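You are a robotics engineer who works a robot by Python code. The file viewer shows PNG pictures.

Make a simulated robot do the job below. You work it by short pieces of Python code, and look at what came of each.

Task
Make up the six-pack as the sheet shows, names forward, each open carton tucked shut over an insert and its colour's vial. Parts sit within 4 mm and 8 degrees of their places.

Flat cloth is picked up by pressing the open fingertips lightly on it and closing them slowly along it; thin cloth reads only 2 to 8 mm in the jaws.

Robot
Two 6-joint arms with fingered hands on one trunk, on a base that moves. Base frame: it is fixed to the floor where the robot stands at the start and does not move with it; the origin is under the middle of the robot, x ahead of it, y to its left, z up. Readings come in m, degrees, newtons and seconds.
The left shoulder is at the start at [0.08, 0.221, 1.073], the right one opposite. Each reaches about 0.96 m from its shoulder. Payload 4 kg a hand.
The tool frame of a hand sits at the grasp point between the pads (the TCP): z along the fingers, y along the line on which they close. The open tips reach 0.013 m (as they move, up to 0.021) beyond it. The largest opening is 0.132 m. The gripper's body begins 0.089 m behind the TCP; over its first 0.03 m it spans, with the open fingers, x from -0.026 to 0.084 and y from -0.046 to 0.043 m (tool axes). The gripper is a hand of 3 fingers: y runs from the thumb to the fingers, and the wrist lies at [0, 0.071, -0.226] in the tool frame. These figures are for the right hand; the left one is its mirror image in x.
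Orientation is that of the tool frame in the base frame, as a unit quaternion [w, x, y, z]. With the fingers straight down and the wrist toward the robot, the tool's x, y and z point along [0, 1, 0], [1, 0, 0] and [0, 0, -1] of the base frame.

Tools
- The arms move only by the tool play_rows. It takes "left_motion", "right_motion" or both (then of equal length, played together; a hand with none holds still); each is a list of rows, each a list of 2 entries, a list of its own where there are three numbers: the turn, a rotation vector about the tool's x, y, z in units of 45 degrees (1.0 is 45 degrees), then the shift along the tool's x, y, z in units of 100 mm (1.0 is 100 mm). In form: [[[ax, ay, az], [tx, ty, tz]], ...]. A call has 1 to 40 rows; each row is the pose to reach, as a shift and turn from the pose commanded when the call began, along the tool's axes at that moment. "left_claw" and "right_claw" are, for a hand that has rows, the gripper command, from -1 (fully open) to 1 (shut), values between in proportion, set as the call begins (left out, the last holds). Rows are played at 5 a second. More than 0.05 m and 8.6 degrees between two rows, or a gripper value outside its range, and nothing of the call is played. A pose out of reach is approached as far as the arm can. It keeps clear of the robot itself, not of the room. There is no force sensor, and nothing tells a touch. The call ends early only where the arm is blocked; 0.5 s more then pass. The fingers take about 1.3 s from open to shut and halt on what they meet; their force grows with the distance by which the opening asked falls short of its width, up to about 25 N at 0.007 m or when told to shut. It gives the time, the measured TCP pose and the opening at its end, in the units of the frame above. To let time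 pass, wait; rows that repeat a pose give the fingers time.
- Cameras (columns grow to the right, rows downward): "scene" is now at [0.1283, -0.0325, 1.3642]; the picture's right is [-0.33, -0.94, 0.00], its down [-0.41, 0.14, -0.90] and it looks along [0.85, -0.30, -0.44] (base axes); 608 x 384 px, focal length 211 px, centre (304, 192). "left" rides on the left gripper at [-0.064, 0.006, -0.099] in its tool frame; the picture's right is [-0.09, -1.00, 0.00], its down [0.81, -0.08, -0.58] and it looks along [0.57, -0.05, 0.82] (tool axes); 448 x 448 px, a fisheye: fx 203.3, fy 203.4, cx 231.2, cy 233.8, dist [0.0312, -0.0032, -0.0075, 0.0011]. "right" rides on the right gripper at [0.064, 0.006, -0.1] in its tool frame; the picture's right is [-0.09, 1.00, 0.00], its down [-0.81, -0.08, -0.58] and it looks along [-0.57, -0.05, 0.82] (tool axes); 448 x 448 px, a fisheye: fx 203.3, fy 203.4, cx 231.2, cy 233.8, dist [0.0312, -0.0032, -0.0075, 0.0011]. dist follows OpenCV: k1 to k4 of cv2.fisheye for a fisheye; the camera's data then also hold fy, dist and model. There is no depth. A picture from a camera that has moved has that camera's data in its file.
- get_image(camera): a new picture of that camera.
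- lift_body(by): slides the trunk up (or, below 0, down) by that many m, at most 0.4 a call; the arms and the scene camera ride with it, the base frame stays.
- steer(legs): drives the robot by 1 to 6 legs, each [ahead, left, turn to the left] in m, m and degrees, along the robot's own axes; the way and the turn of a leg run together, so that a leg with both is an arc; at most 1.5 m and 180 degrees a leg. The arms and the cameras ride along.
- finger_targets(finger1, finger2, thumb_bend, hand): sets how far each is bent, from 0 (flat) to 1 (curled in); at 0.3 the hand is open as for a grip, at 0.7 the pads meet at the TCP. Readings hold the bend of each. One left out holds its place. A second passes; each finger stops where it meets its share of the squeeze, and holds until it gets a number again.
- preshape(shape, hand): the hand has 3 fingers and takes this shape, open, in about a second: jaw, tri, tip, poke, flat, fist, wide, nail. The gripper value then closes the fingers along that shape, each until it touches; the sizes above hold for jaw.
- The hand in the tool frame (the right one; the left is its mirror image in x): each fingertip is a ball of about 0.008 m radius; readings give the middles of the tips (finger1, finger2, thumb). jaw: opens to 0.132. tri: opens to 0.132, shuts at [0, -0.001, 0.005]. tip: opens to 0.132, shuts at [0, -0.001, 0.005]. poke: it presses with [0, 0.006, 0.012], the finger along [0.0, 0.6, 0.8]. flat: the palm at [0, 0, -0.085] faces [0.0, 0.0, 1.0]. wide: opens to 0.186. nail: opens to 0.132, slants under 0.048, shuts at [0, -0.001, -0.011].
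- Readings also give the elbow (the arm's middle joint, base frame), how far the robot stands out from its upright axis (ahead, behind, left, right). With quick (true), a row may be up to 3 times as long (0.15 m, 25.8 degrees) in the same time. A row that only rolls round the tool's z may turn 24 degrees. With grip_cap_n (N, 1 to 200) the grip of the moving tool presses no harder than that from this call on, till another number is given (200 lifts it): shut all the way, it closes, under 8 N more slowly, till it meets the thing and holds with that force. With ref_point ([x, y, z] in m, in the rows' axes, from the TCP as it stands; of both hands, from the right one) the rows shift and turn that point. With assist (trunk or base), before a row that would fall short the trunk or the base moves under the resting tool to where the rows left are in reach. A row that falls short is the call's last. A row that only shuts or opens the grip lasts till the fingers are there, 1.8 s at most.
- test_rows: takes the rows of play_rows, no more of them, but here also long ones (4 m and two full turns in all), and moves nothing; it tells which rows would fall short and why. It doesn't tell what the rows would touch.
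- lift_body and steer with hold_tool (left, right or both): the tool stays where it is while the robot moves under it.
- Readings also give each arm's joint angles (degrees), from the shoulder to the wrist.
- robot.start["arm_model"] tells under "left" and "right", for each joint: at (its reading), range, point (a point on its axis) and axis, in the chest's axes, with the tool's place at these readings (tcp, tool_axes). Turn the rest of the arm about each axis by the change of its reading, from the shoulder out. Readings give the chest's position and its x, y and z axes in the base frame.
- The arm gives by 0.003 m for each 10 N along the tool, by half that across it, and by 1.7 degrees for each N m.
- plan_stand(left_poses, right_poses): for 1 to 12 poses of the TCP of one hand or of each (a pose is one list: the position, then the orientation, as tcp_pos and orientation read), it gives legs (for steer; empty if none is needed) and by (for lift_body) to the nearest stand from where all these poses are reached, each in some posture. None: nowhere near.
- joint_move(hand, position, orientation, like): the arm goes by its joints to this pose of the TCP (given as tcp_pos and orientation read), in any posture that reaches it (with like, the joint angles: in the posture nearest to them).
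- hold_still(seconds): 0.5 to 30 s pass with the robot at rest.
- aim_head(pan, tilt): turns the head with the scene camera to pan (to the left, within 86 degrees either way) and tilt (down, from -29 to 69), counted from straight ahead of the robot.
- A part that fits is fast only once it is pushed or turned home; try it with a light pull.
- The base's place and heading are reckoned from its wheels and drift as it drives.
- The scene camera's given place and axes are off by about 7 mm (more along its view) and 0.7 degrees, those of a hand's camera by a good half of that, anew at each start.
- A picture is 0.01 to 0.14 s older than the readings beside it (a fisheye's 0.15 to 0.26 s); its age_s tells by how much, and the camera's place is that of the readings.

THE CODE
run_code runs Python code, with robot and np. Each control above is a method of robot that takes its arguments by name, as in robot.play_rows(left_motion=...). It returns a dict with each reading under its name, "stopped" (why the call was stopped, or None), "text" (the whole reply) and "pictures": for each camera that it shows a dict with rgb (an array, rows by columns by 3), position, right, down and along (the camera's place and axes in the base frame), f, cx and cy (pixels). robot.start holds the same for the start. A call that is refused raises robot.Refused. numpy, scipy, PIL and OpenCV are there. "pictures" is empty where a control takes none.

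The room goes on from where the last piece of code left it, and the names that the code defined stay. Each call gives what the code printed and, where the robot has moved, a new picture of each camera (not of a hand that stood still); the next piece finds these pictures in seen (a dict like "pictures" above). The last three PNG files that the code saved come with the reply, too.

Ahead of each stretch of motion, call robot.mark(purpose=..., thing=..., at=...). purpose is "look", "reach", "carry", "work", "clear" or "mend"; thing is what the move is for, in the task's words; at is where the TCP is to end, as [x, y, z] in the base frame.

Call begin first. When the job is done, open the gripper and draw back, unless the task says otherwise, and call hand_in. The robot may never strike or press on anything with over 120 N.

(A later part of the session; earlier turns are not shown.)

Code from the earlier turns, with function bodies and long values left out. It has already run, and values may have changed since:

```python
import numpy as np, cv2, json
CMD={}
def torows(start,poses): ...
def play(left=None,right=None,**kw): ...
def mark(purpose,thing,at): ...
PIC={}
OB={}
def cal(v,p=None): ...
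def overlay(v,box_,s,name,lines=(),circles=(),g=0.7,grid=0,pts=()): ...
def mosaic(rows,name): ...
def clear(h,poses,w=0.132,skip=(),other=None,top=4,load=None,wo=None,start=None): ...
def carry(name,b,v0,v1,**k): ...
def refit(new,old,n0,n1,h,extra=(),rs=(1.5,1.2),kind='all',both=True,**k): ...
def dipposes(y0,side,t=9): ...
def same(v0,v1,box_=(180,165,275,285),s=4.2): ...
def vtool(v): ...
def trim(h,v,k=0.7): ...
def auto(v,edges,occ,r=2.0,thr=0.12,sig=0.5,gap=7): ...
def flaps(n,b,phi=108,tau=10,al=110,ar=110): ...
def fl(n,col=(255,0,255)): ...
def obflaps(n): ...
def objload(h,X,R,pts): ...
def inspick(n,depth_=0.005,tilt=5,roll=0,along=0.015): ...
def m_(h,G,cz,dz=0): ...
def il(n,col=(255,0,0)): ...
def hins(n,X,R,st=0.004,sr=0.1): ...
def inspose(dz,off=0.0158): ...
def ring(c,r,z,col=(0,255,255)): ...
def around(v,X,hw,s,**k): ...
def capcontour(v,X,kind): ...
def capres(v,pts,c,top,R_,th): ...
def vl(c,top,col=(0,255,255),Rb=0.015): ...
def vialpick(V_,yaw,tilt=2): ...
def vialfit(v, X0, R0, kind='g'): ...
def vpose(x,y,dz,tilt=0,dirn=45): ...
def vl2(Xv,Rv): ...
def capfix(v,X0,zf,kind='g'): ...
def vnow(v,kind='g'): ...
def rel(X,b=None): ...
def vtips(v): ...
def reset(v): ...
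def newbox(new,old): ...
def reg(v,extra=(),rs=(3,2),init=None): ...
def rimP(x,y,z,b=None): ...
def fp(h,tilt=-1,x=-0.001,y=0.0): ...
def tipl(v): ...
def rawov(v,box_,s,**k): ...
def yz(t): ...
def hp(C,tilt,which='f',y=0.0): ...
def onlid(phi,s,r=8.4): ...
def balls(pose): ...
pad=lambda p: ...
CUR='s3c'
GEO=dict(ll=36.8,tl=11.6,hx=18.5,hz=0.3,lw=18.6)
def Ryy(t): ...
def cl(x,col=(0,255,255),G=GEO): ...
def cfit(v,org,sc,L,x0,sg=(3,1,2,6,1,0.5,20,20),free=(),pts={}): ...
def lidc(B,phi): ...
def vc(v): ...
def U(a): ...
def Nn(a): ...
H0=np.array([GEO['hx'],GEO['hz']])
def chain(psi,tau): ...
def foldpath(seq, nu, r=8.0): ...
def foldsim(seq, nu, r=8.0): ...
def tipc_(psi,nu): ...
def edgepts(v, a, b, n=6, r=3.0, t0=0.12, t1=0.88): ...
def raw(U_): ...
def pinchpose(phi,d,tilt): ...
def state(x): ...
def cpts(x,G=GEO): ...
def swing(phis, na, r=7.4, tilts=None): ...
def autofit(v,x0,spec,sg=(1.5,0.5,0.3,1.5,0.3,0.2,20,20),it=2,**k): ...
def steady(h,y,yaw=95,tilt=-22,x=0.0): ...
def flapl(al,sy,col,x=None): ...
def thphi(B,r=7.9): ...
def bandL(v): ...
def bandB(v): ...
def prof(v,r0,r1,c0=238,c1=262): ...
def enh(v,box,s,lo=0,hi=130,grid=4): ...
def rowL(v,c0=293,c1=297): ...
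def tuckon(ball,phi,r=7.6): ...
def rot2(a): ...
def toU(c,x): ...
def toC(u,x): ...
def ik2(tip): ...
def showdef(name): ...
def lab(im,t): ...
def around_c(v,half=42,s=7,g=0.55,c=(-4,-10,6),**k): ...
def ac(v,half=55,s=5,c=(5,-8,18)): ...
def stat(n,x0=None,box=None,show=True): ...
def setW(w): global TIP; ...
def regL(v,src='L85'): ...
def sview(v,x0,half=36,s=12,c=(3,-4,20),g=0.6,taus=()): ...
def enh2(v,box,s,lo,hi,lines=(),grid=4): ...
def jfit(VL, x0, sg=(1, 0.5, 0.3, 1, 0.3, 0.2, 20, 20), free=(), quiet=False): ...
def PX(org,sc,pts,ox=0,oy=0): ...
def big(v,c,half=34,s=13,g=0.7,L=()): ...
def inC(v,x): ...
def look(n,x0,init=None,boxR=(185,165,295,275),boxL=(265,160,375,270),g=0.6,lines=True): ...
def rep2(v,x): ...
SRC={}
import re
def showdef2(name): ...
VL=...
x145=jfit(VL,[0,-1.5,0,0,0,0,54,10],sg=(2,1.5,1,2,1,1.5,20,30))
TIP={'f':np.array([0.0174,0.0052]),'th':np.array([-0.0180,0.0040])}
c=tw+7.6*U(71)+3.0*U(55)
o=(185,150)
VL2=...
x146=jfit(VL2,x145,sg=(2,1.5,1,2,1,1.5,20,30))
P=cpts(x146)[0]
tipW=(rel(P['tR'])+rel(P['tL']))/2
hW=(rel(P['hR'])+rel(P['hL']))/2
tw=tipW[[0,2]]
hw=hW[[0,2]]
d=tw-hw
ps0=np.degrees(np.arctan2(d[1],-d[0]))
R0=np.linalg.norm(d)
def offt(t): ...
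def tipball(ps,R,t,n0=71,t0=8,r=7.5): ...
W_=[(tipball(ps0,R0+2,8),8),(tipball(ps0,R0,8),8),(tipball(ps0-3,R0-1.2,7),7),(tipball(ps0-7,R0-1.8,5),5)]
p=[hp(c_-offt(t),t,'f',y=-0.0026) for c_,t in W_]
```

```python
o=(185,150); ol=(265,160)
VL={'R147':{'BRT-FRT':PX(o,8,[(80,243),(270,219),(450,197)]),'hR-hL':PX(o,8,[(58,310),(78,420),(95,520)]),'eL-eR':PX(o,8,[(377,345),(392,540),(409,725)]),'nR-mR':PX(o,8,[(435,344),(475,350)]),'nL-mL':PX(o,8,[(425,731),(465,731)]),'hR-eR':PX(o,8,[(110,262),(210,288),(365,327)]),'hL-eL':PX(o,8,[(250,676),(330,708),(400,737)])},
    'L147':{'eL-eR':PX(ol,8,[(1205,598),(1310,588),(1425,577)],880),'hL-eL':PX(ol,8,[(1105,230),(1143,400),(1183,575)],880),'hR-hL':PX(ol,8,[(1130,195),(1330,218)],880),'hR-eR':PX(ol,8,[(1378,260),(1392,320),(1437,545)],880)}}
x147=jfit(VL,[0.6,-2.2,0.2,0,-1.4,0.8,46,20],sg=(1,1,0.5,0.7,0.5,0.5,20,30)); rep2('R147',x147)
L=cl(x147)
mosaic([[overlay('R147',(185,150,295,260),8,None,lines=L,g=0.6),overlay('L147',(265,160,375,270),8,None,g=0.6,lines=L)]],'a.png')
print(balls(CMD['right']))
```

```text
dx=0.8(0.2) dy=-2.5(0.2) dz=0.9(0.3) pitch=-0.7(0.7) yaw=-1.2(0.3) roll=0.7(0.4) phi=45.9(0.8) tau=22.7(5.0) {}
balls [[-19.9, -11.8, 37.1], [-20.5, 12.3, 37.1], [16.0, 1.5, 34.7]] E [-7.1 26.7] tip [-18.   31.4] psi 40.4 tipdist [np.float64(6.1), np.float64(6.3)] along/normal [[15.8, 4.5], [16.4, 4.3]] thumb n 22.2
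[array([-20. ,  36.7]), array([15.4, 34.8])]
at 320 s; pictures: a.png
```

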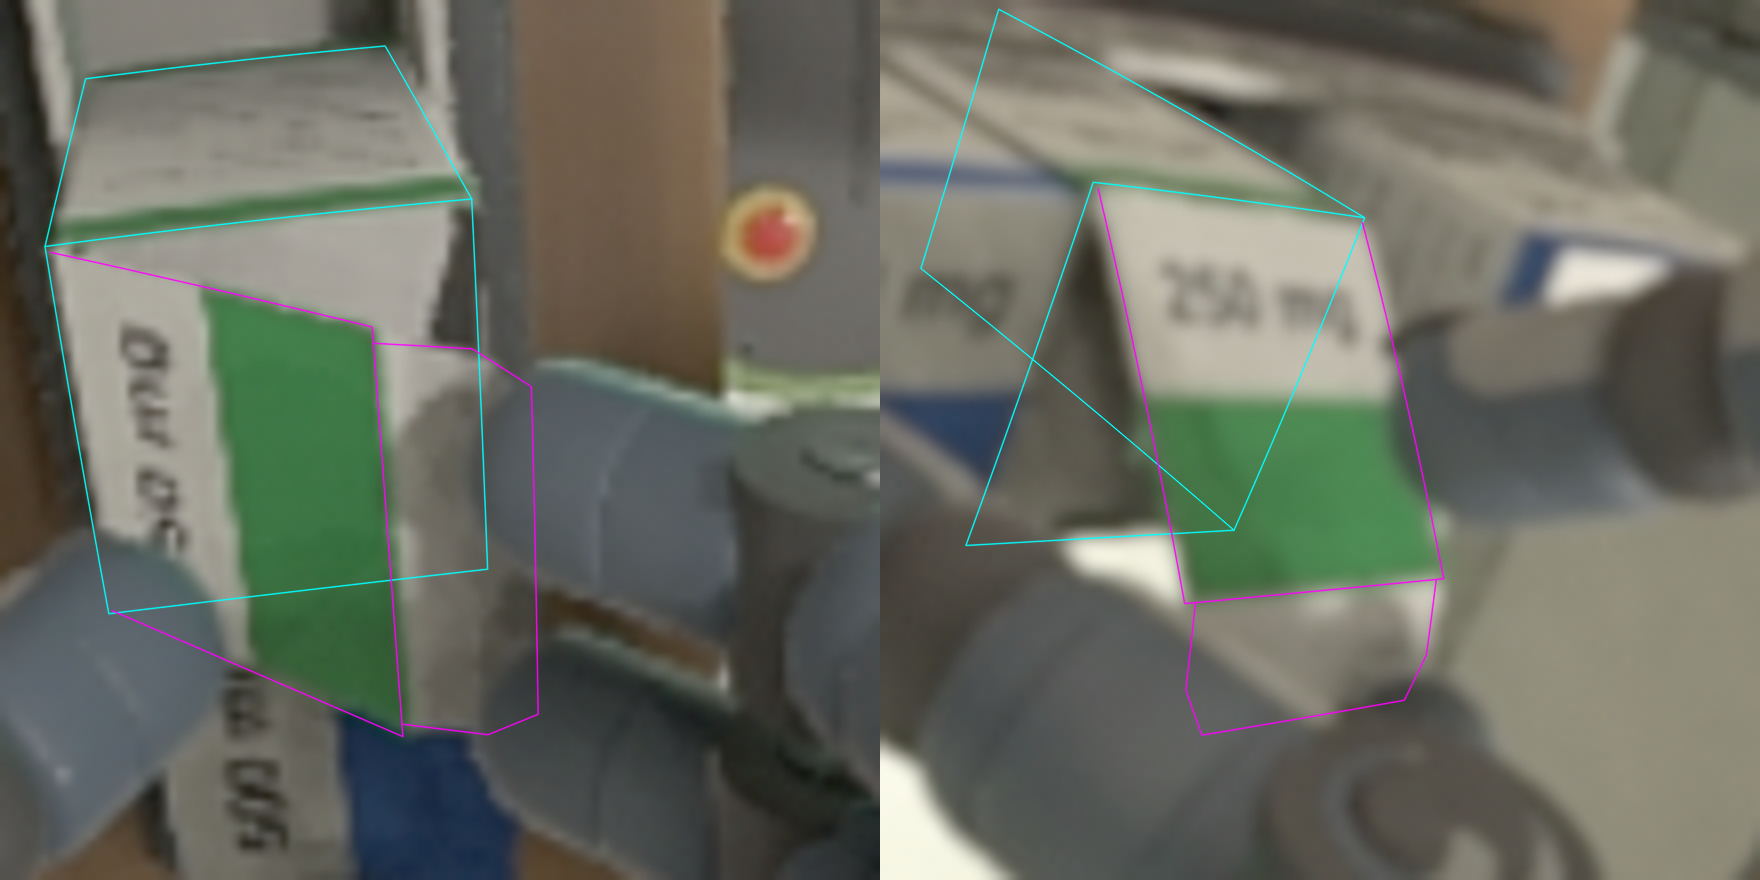

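```python
def rollsim(stages,n0,t0,r=7.6,rth=9.0,tmax=6,gap=0.0,face0=False,s0=None):
    out=[]; n=n0; t=t0; s=s0 or GEO['tl']; face=face0; g=stages[0][0]-stages[0][1]
    D=TIP['f']-TIP['th']
    for (p0,u0),(p1,u1) in zip(stages,stages[1:]):
        best=None
        for t1 in np.arange(tmax,-30,-0.25):
            n_,s_,f_,g_,t_=n,s,face,g,t
            for k in np.linspace(0,1,21)[1:]:
                ph=p0+(p1-p0)*k; g2=ph-(u0+(u1-u0)*k); t2=t+(t1-t)*k
                if not f_:
                    n_+=t2-t_
                    if n_-g2>=90: f_=True
                else: s_+=r*np.radians((g2-g_)-(t2-t_))
                g_,t_=g2,t2
            E=H0+GEO['ll']*U(p1); c=E+s_*U(g_)+r*Nn(g_) if f_ else E+GEO['tl']*U(g_)+r*U(n_)
            th=balls(hp(c,t1))[1]; d=(th-H0)@Nn(p1)
            best=(c,t1,n_,s_,f_,g_,th,d)
            if d>=rth+gap: break
        c,t,n,s,face,g,th,d=best; out.append((c,t)); tip=E+GEO['tl']*U(g)
        print('phi %.1f tau %.0f ball %s tilt %.1f n %.0f s %.1f thumb %s d %.1f sth %.1f tip %s'%(p1,u1,np.round(c,1),t,n,s,np.round(th,1),d,(th-H0)@U(p1),np.round(tip,1)))
    return out
RS=rollsim([(46,29),(45,45),(42.5,60),(39,72),(35,80),(31,86),(27.5,89),(24.5,91),(22,94),(20,97),(18,99)],69,5)
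```

```text
phi 45.0 tau 45 ball [-21.9  33.5] tilt 6.0 n 70 s 11.8 thumb [13.4 31. ] d 18.1 sth 25.3 tip [-19.3  26.3]
phi 42.5 tau 60 ball [-22.5  28.8] tilt 6.0 n 70 s 11.8 thumb [12.8 26.2] d 15.2 sth 21.7 tip [-19.9  21.6]
phi 39.0 tau 72 ball [-22.8  24.3] tilt 6.0 n 70 s 10.2 thumb [12.6 21.8] d 13.0 sth 18.1 tip [-20.  17.]
phi 35.0 tau 80 ball [-23.1  20.7] tilt 6.0 n 70 s 8.6 thumb [12.3 18.2] d 11.1 sth 15.3 tip [-20.   13.1]
phi 31.0 tau 86 ball [-23.4  17.7] tilt 6.0 n 70 s 7.2 thumb [11.9 15.2] d 9.4 sth 13.3 tip [-19.8   9.6]
phi 27.5 tau 89 ball [-24.  15.] tilt 3.2 n 70 s 6.7 thumb [11.4 14.2] d 9.1 sth 12.7 tip [-19.8   6.9]
phi 24.5 tau 91 ball [-24.5  12.7] tilt 0.2 n 70 s 6.5 thumb [10.9 13.7] d 9.0 sth 12.5 tip [-19.7   4.7]
phi 22.0 tau 94 ball [-24.7  10.7] tilt -2.2 n 70 s 6.1 thumb [10.6 13.2] d 9.0 sth 12.2 tip [-19.3   2.9]
phi 20.0 tau 97 ball [-24.8   9.1] tilt -4.0 n 70 s 5.6 thumb [10.5 12.8] d 9.0 sth 11.8 tip [-18.7   1.4]
phi 18.0 tau 99 ball [-24.9   7.5] tilt -6.2 n 70 s 5.4 thumb [10.2 12.6] d 9.1 sth 11.7 tip [-18.3   0. ]
at 320 s; pictures: none, as the robot has not moved
```

```python
def rollsim2(stages,n0,r=7.6,face0=False,s0=None):
    out=[]; n=n0; t=stages[0][2]; s=s0 or GEO['tl']; face=face0; g=stages[0][0]-stages[0][1]
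    for a,b in zip(stages,stages[1:]):
        for k in np.linspace(0,1,21)[1:]:
            ph,ta,t2=np.array(a)*(1-k)+np.array(b)*k; g2=ph-ta
            if not face:
                n+=t2-t
                if n-g2>=90: face=True
            else: s+=r*np.radians((g2-g)-(t2-t))
            g,t=g2,t2
        E=H0+GEO['ll']*U(ph); c=E+s*U(g)+r*Nn(g) if face else E+GEO['tl']*U(g)+r*U(n)
        th=balls(hp(c,t))[1]; out.append((c,t))
        print('phi %.1f tau %.0f ball %s tilt %.1f n %.0f s %.1f thumb %s d %.1f tip %s'%(ph,ta,np.round(c,1),t,n,s,np.round(th,1),(th-H0)@Nn(ph),np.round(E+GEO['tl']*U(g),1)))
    return out
RS=rollsim2([(46,29,5),(45,45,4),(42.5,60,2.5),(39,72,0.5),(35,80,-2),(31,86,-4.5),(27.5,91,-7),(24.5,96,-9),(22,100,-10.5),(20,101,-11),(18,101,-11),(16,101,-10)],69)
offc=np.array([-20.2,37.1])-balls(CMD['right'])[0]; print(offc)
p=[hp(c-offc-np.array([-0.05,-0.06])*(5-t),t,'f',y=-0.003) for c,t in RS[:4]]
mark('mend','green carton tuck flap',p[-1][0])
r=play(right=p)
look(148,[0.8,-2.5,0.6,-0.5,-1.2,0.7,35,80],'R147',boxR=(180,160,290,270))
```

```text
phi 45.0 tau 45 ball [-22.2  33.4] tilt 4.0 n 68 s 11.8 thumb [13.2 32.1] d 18.7 tip [-19.3  26.3]
phi 42.5 tau 60 ball [-22.9  28.6] tilt 2.5 n 66 s 11.8 thumb [12.5 28.2] d 16.5 tip [-19.9  21.6]
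phi 39.0 tau 72 ball [-23.3  23.9] tilt 0.5 n 66 s 10.8 thumb [12.1 24.8] d 15.0 tip [-20.  17.]
phi 35.0 tau 80 ball [-23.8  20. ] tilt -2.0 n 66 s 9.6 thumb [11.6 22.5] d 14.2 tip [-20.   13.1]
phi 31.0 tau 86 ball [-24.2  16.6] tilt -4.5 n 66 s 8.6 thumb [11.  20.6] d 13.5 tip [-19.8   9.6]
phi 27.5 tau 91 ball [-24.4  13.7] tilt -7.0 n 66 s 7.8 thumb [10.6 19.2] d 13.1 tip [-19.4   6.7]
phi 24.5 tau 96 ball [-24.4  11.4] tilt -9.0 n 66 s 7.0 thumb [10.4 18.1] d 12.8 tip [-18.7   4.4]
phi 22.0 tau 100 ball [-24.4   9.5] tilt -10.5 n 66 s 6.3 thumb [10.2 17.1] d 12.5 tip [-18.1   2.5]
phi 20.0 tau 101 ball [-24.5   8.2] tilt -11.0 n 66 s 6.0 thumb [10.  16.1] d 11.9 tip [-17.9   1.2]
phi 18.0 tau 101 ball [-24.7   6.9] tilt -11.0 n 66 s 5.7 thumb [ 9.8 14.9] d 11.2 tip [-17.9  -0. ]
phi 16.0 tau 101 ball [-24.9   5.8] tilt -10.0 n 66 s 5.3 thumb [ 9.7 13.1] d 9.9 tip [-17.9  -1.3]
[-0.2  0.4]
t 321.2 stopped None chest [0.2782, -0.0044, 1.4715]
  right [ 0.401  -0.0995  0.9219] err mm [-1.8  1.4  1.3] deg 0.2 w 0.0183 q [-27.1, -16.6, 0.0, 120.4, -19.8, -66.4, -150.9]
R148 t0=-1.7(0.3) r0=0.1(0.1) t1=0.8(0.3) r1=0.6(0.1) t2=-0.3(0.2) r2=-0.1(0.1)
[[-23.8, -14.7, 22.5], [-23.9, 9.4, 22.8], [12.3, -2.4, 25.0]] [[0.0123, 0.0176, 0.0054], [-0.0118, 0.0177, 0.005], [-0.0002, -0.0186, 0.0039]] [0.64, 0.65, 0.65] dx 0.44
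at 321 s; pictures: scene, right, a.png
```

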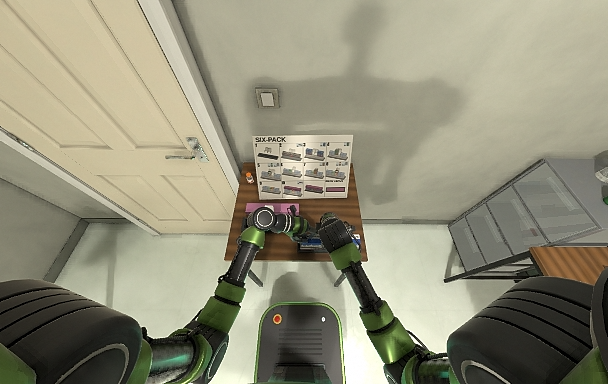

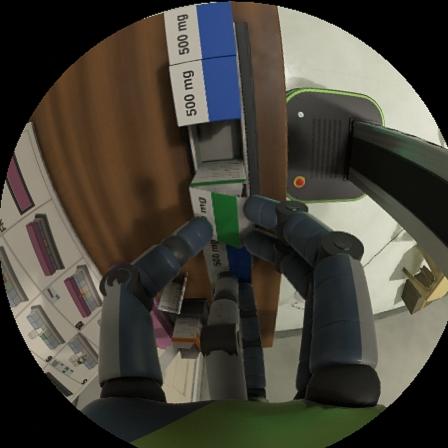

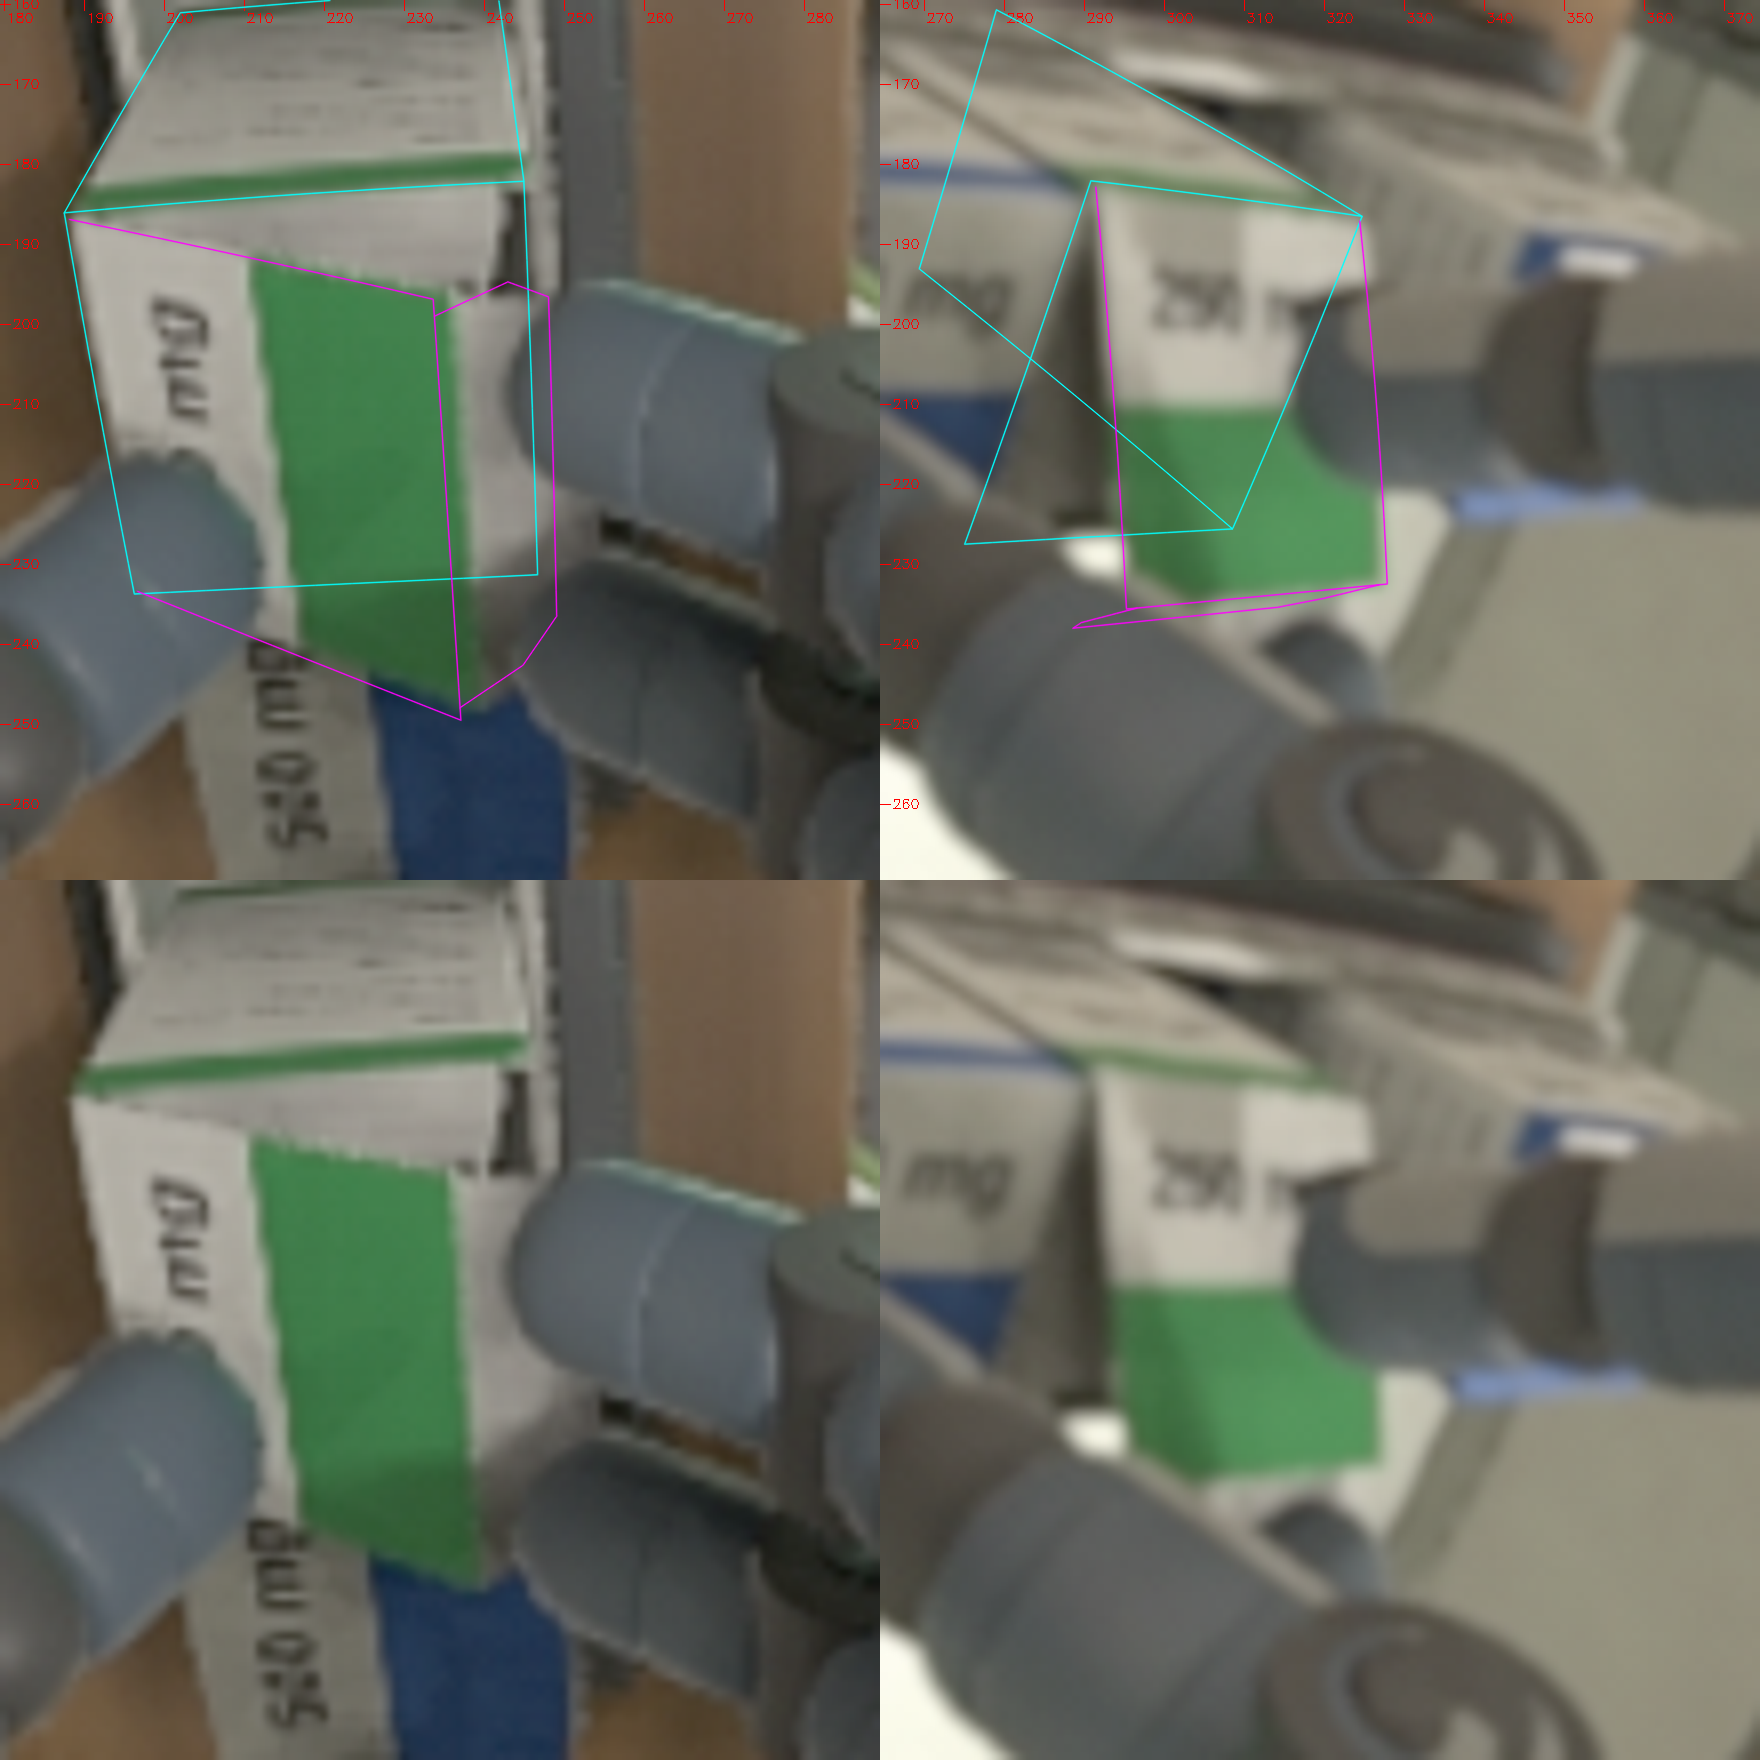

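```python
o=(180,160); ol=(265,160)
VL={'R148':{'BRT-FRT':PX(o,8,[(110,214),(300,193),(500,178)]),'hR-hL':PX(o,8,[(80,260),(98,350),(114,440)]),'eL-eR':PX(o,8,[(453,310),(467,510),(480,700)]),'nL-mL':PX(o,8,[(492,708),(520,695)]),'hR-eR':PX(o,8,[(130,230),(260,257),(440,290)]),'hL-eL':PX(o,8,[(310,650),(400,680),(465,706)]),'FRT-FLT':PX(o,8,[(529,200),(531,270)]),'tL-tR':PX(o,8,[(600,535)])},
    'L148':{'eL-eR':PX(ol,8,[(1215,600),(1290,593),(1370,584)],880),'hL-eL':PX(ol,8,[(1098,230),(1110,400),(1122,540)],880),'hR-hL':PX(ol,8,[(1130,195),(1330,218)],880),'hR-eR':PX(ol,8,[(1372,260),(1380,520),(1381,570)],880)}}
x148=jfit(VL,[0.6,-2.2,0.4,0,-1.2,0.7,33,62],sg=(1,1,0.5,0.7,0.5,0.5,20,30)); rep2('R148',x148)
del VL['R148']['tL-tR']
x148=jfit(VL,[0.6,-2.2,0.4,0,-1.2,0.7,33,62],sg=(1,1,0.5,0.7,0.5,0.5,20,30)); rep2('R148',x148)
L=cl(x148)
mosaic([[overlay('R148',(180,160,290,270),8,None,lines=L,g=0.6,circles=vc('R148')),overlay('L148',(265,160,375,270),8,None,g=0.6,lines=L)]],'a.png')
print(balls(CMD['right']))
```

```text
dx=0.3(0.1) dy=-2.7(0.1) dz=0.9(0.3) pitch=-0.5(0.7) yaw=-0.8(0.3) roll=0.6(0.4) phi=33.1(0.7) tau=55.4(4.1) {'R148:nL-mL': [1.7, 1.1], 'L148:hR-eR': [-1.0, -0.3, -0.2]}
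balls [[-23.7, -12.3, 21.9], [-24.2, 11.8, 22.0], [12.2, 0.8, 24.1]] E [-12.3  20.4] tip [-23.2  15.9] psi 20.5 tipdist [np.float64(6.0), np.float64(6.1)] along/normal [[10.0, 5.7], [10.4, 6.0]] thumb n 16.5
dx=0.4(0.1) dy=-2.7(0.1) dz=0.9(0.3) pitch=-0.4(0.7) yaw=-0.8(0.3) roll=0.6(0.4) phi=32.8(0.7) tau=31.1(9.1) {'R148:nL-mL': [1.3, -0.2], 'L148:hR-eR': [-1.0, -0.3, -0.2]}
balls [[-23.8, -12.3, 21.9], [-24.3, 11.8, 22.0], [12.2, 0.8, 24.1]] E [-12.4  20.3] tip [-24.2  20.6] psi 25.5 tipdist [np.float64(1.3), np.float64(1.4)] along/normal [[11.4, 1.3], [11.9, 1.4]] thumb n 16.6
[array([-23.2,  20. ]), array([12.1, 22.5])]
at 321 s; pictures: a.png
```

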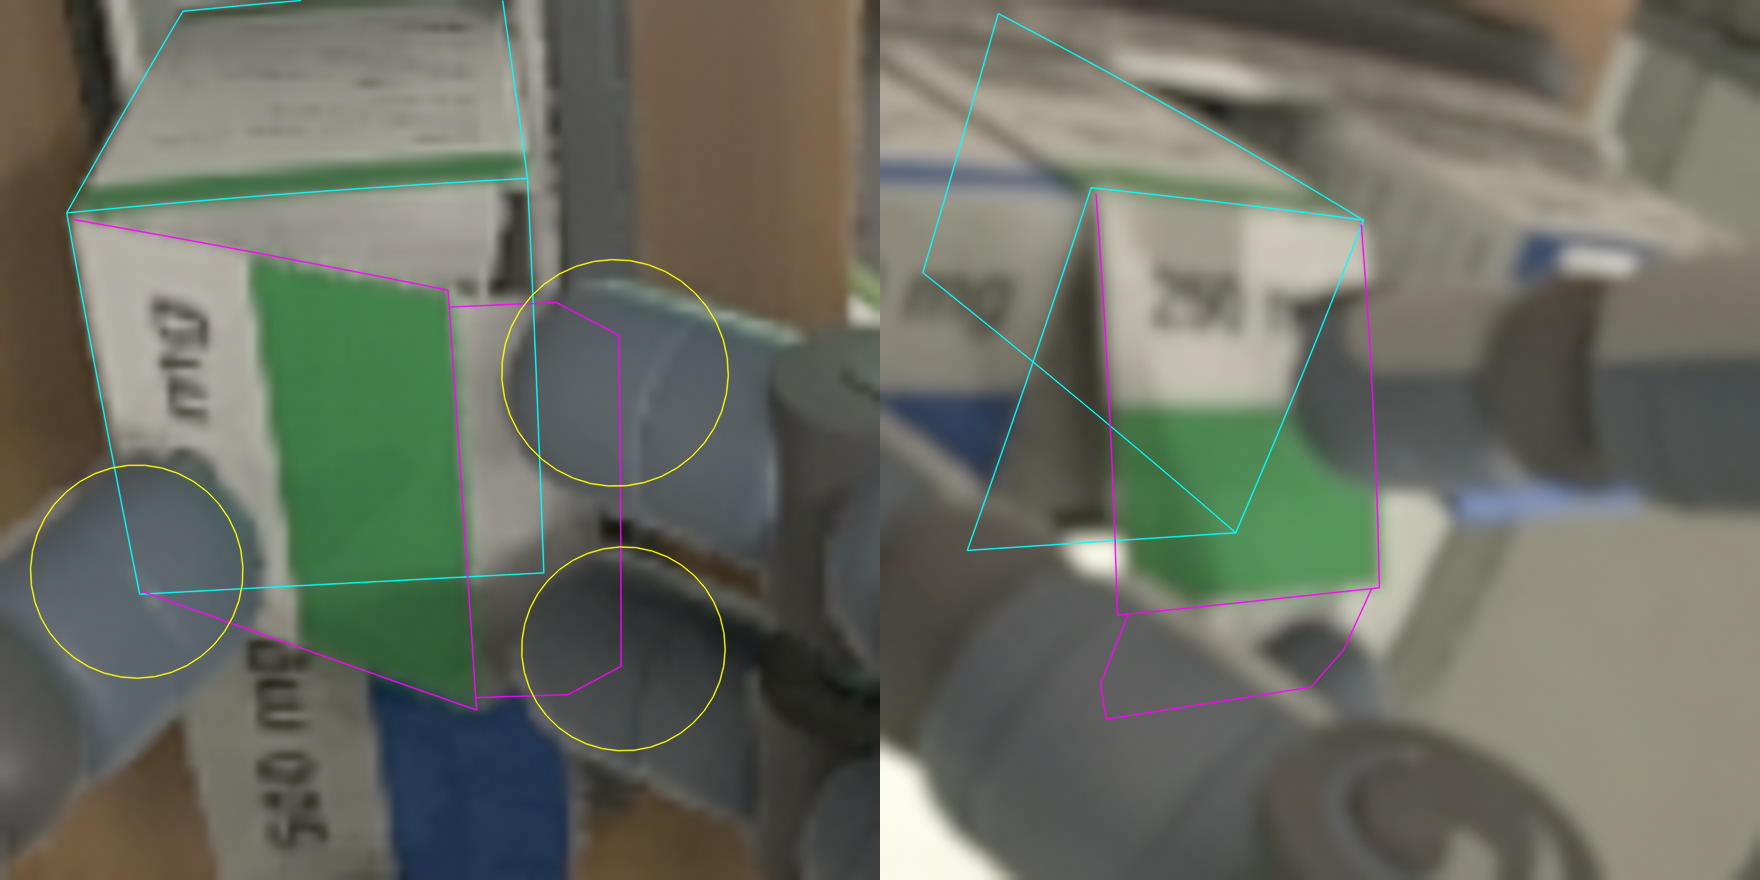

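```python
RS=rollsim2([(33,63,-2),(31,72,-6),(28.5,81,-10),(26,89,-13.5),(24,95,-16),(22.5,98,-17)],60,face0=True,s0=9.3)
p=[hp(c-(np.array([-0.8,1.6])+np.array([-0.4,-0.6])*(-2-t)/15),t,'f',y=-0.0031) for c,t in RS]
mark('mend','green carton tuck flap',p[-1][0])
r=play(right=p)
look(149,[0.4,-2.7,0.6,-0.3,-0.8,0.6,22.5,98],'R148',boxR=(185,160,295,270))
```

```text
phi 31.0 tau 72 ball [-24.3  19.5] tilt -6.0 n 60 s 8.4 thumb [10.7 24.4] d 16.6 tip [-21.9  11.5]
phi 28.5 tau 81 ball [-24.4  16.6] tilt -10.0 n 60 s 7.4 thumb [10.3 24. ] d 16.9 tip [-21.    8.5]
phi 26.0 tau 89 ball [-24.3  14.1] tilt -13.5 n 60 s 6.4 thumb [ 9.9 23.6] d 17.2 tip [-19.9   5.9]
phi 24.0 tau 95 ball [-24.2  12.3] tilt -16.0 n 60 s 5.7 thumb [ 9.5 23.2] d 17.3 tip [-19.    4.1]
phi 22.5 tau 98 ball [-24.2  11.2] tilt -17.0 n 60 s 5.3 thumb [ 9.3 22.7] d 17.2 tip [-18.5   3. ]
t 322.7 stopped None chest [0.2782, -0.0043, 1.4715]
  right [ 0.4001 -0.101   0.9173] err mm [-0.9 -0.   2.3] deg 0.2 w 0.0183 q [-33.4, -24.6, 0.0, 120.8, -37.0, -50.6, -134.6]
R149 t0=-0.7(0.2) r0=0.1(0.1) t1=0.9(0.3) r1=0.3(0.1) t2=1.7(0.2) r2=-0.0(0.1)
[[-22.8, -14.9, 12.3], [-22.9, 9.2, 12.6], [11.4, -2.6, 24.3]] [[0.0123, 0.0176, 0.0054], [-0.0118, 0.0177, 0.005], [-0.0002, -0.0186, 0.0039]] [0.64, 0.65, 0.65] dx 0.69
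at 323 s; pictures: scene, right, a.png
```

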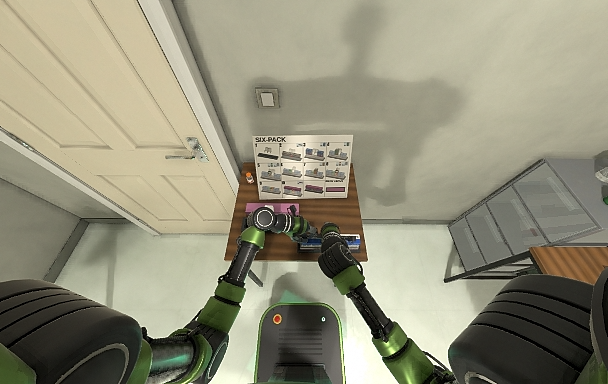

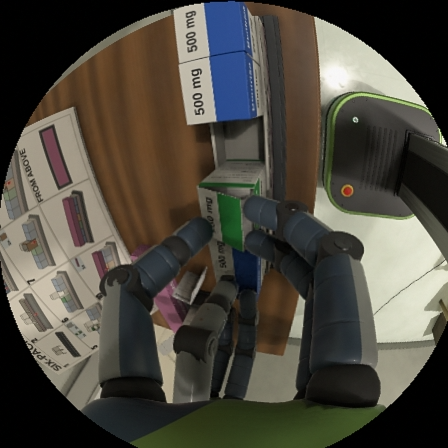

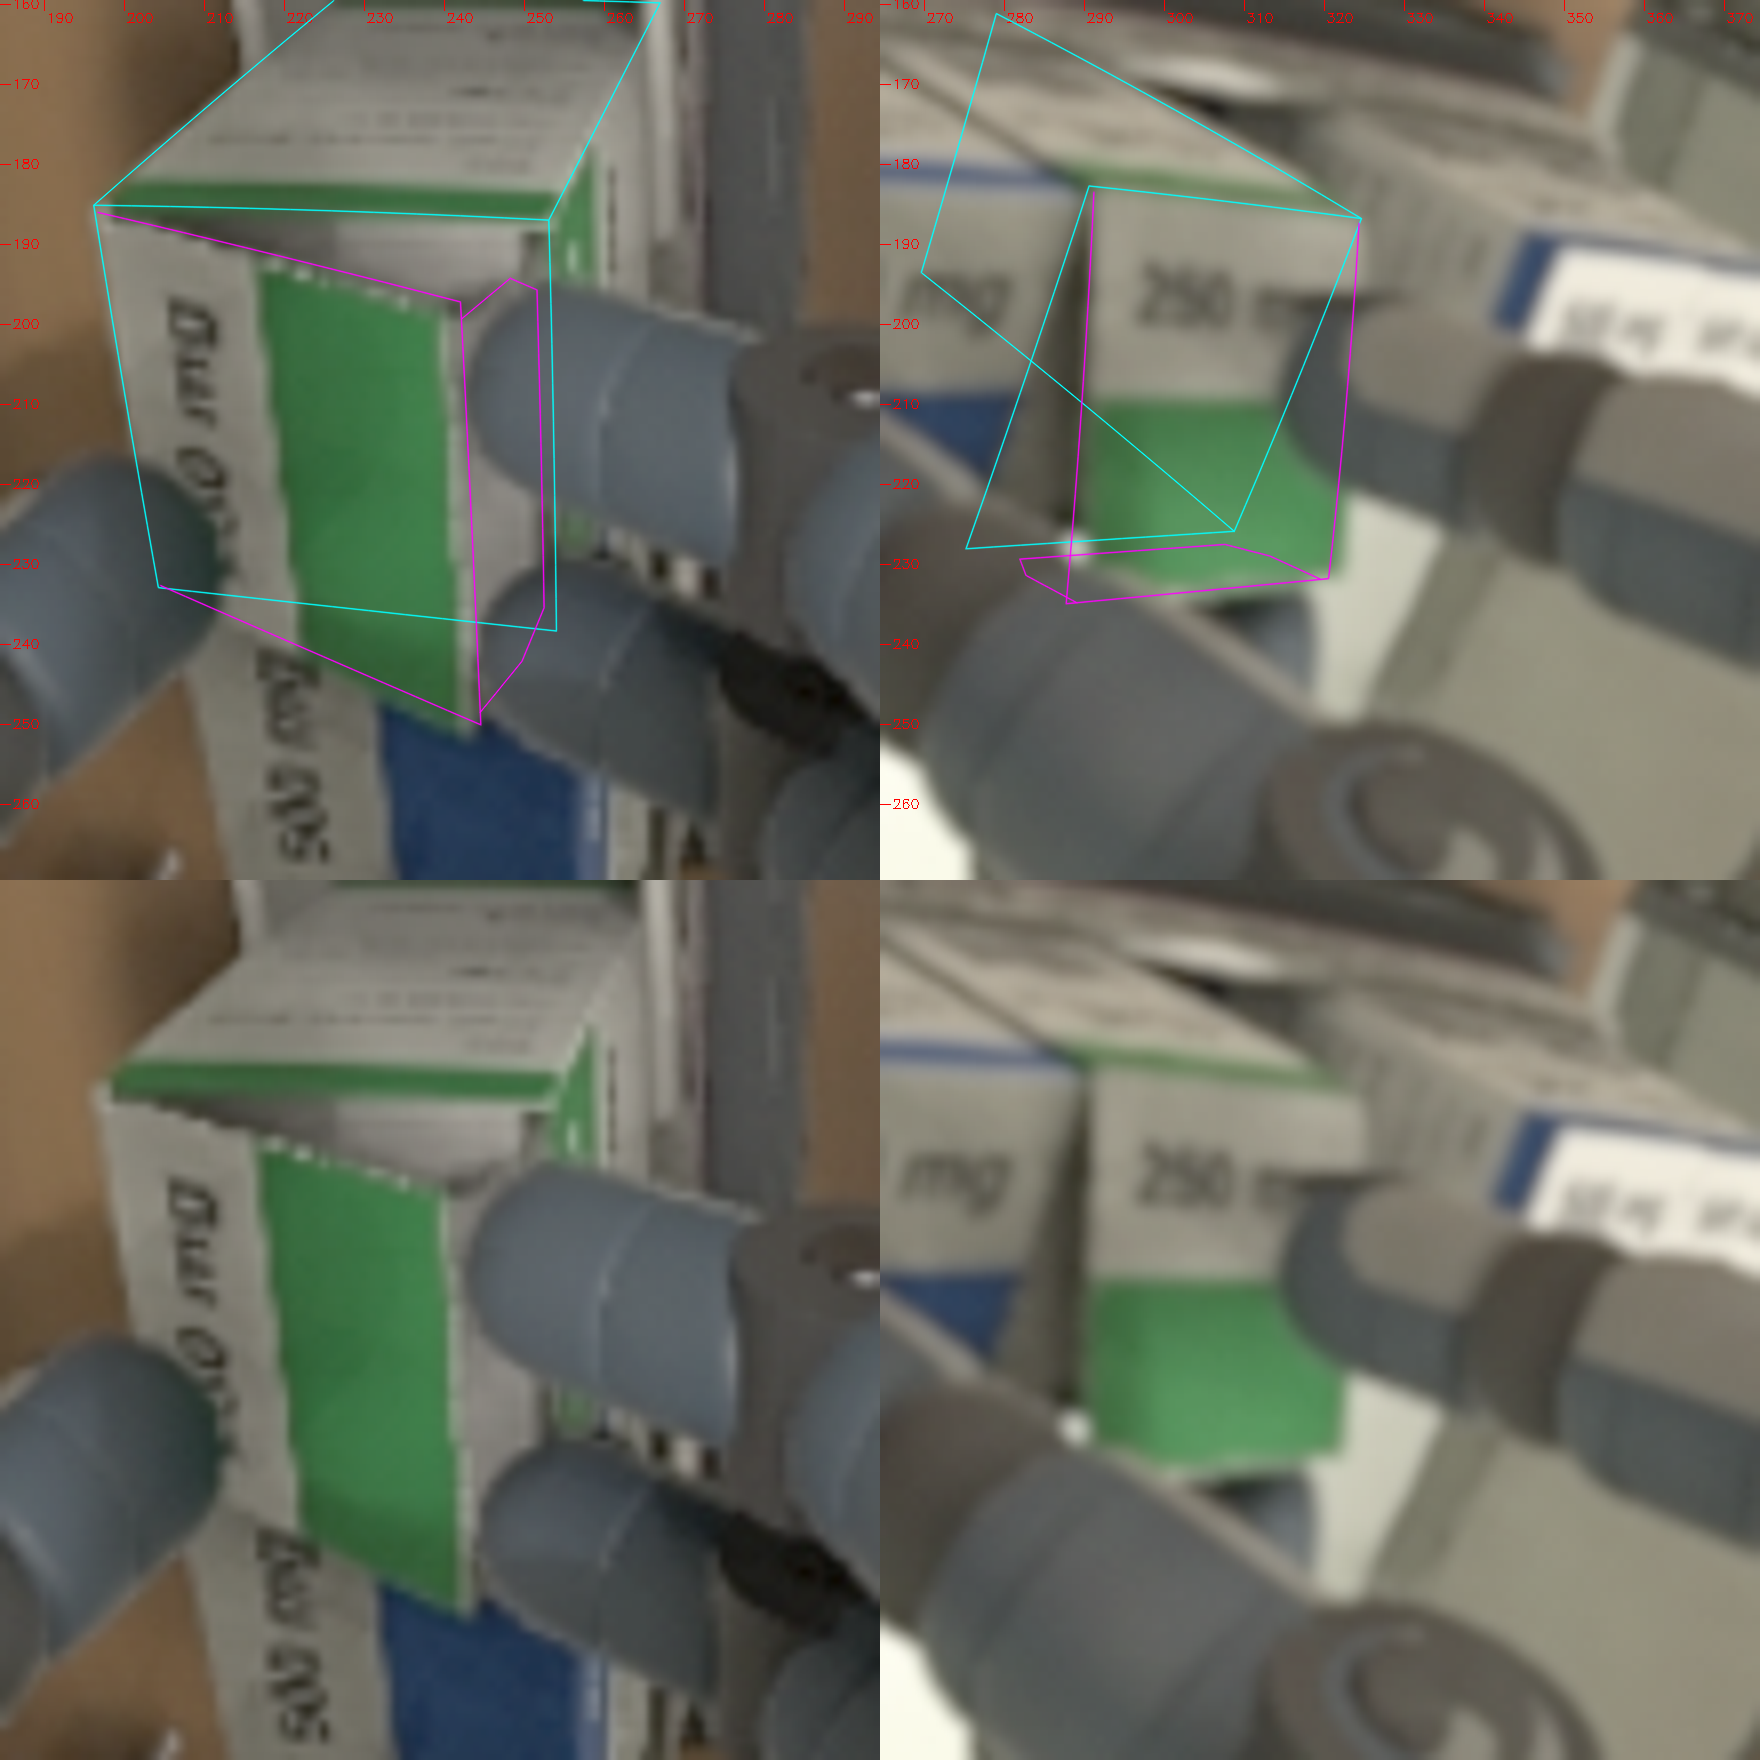

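```python
o=(185,160); ol=(265,160)
VL={'R149':{'BRT-FRT':PX(o,8,[(130,217),(330,218),(530,222)]),'hR-hL':PX(o,8,[(102,270),(120,370),(133,440)]),'eL-eR':PX(o,8,[(447,330),(456,520),(468,720)]),'hR-eR':PX(o,8,[(150,232),(280,267),(420,308)]),'hL-eL':PX(o,8,[(310,675),(400,712),(455,736)]),'FRT-FLT':PX(o,8,[(552,240),(553,275)])},
    'L149':{'eL-eR':PX(ol,8,[(1180,588),(1260,581),(1330,574)],880),'hL-eL':PX(ol,8,[(1092,230),(1088,400),(1086,500)],880),'hR-hL':PX(ol,8,[(1130,195),(1330,218)],880),'hR-eR':PX(ol,8,[(1366,260),(1346,520),(1343,560)],880)}}
x149=jfit(VL,[0.6,-2.5,0.4,0,-0.8,0.6,25,100],sg=(1,1,0.5,0.7,0.5,0.5,20,0.1)); rep2('R149',x149)
L=[]
for ta,col in((92,(255,255,0)),(100,(255,0,255)),(108,(255,0,0))): L+=[(l[0],l[1],col) for l in cl(np.r_[x149[:7],ta]) if l[2]==(255,0,255)][-6:]
L+=[l for l in cl(x149) if l[2]!=(255,0,255)]
mosaic([[enh2('R149',(234,180,270,256),14,40,170,grid=None),enh2('R149',(234,180,270,256),14,40,170,L,grid=None)]],'a.png')
print(balls(CMD['right']),rel(cal('R149')['position']))
```

```text
dx=0.6(0.1) dy=-2.2(0.2) dz=0.7(0.3) pitch=-0.7(0.7) yaw=-0.8(0.3) roll=1.0(0.4) phi=25.3(0.7) tau=100.0(0.1) {'R149:hL-eL': [1.1, 0.3, 0.1], 'L149:eL-eR': [-1.1, -0.9, -0.9], 'L149:hR-eR': [-1.1, -0.3, -0.3]}
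balls [[-23.0, -12.9, 12.1], [-23.6, 11.2, 12.0], [11.1, 0.3, 23.5]] E [-14.8  16. ] tip [-17.9   4.6] psi 6.8 tipdist [np.float64(9.0), np.float64(9.3)] along/normal [[6.0, 6.9], [6.2, 7.5]] thumb n 17.8
[array([-23. ,  10.2]), array([10.5, 21.7])] [-43.1 -68.1 112.5]
at 323 s; pictures: a.png
```

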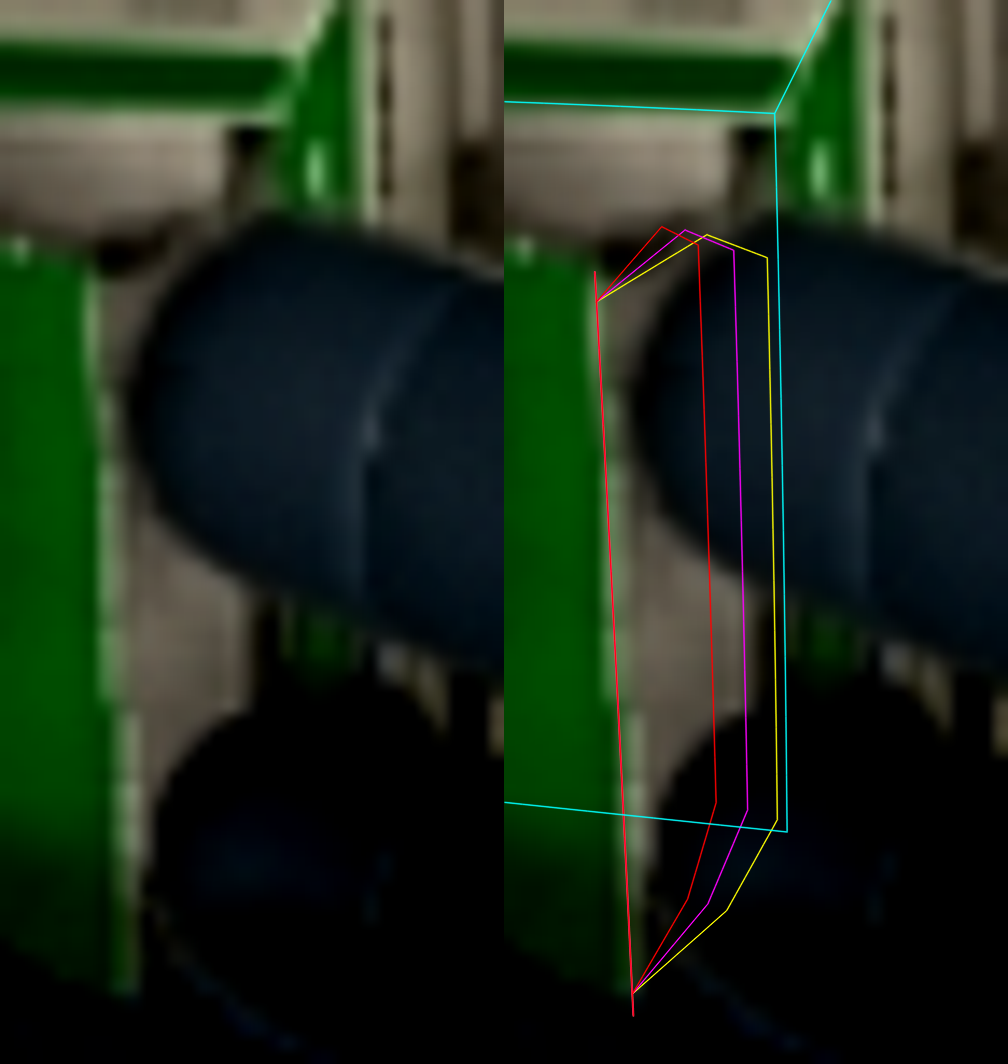

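```python
c0=balls(CMD['right'])[0]; a0=np.array([-23.35,12.0])
W_=[((-23.85+0.3,10.0),-17),((-24.24+0.5,8.2),-17),((-24.5+0.5,6.9),-16.5),((-24.6+0.4,6.2),-16)]
p=[hp(c0+np.array(c)-a0,t,'f',y=-0.0029) for c,t in W_]
mark('work','green carton tuck flap',p[-1][0])
r=play(right=p)
look(150,[0.9,-2.2,0.6,0,-0.8,0.8,16,100],'R149',boxR=(185,160,295,270))
mosaic([[enh2('R150',(234,180,270,256),12,30,170,grid=None)]],'b.png')
```

```text
t 324.1 stopped None chest [0.2781, -0.0043, 1.4715]
  right [ 0.3999 -0.1003  0.9117] err mm [-0.4  0.5  2.7] deg 0.3 w 0.0183 q [-33.1, -24.3, 0.0, 119.9, -36.2, -50.6, -135.1]
R150 t0=-0.7(0.2) r0=-0.0(0.1) t1=0.5(0.3) r1=0.1(0.1) t2=0.8(0.1) r2=-0.2(0.1)
[[-23.6, -14.4, 6.6], [-23.6, 9.7, 6.9], [10.9, -2.0, 18.0]] [[0.0123, 0.0176, 0.0054], [-0.0118, 0.0177, 0.005], [-0.0002, -0.0186, 0.0039]] [0.65, 0.65, 0.65] dx 0.39
at 324 s; pictures: scene, right, a.png, b.png
```

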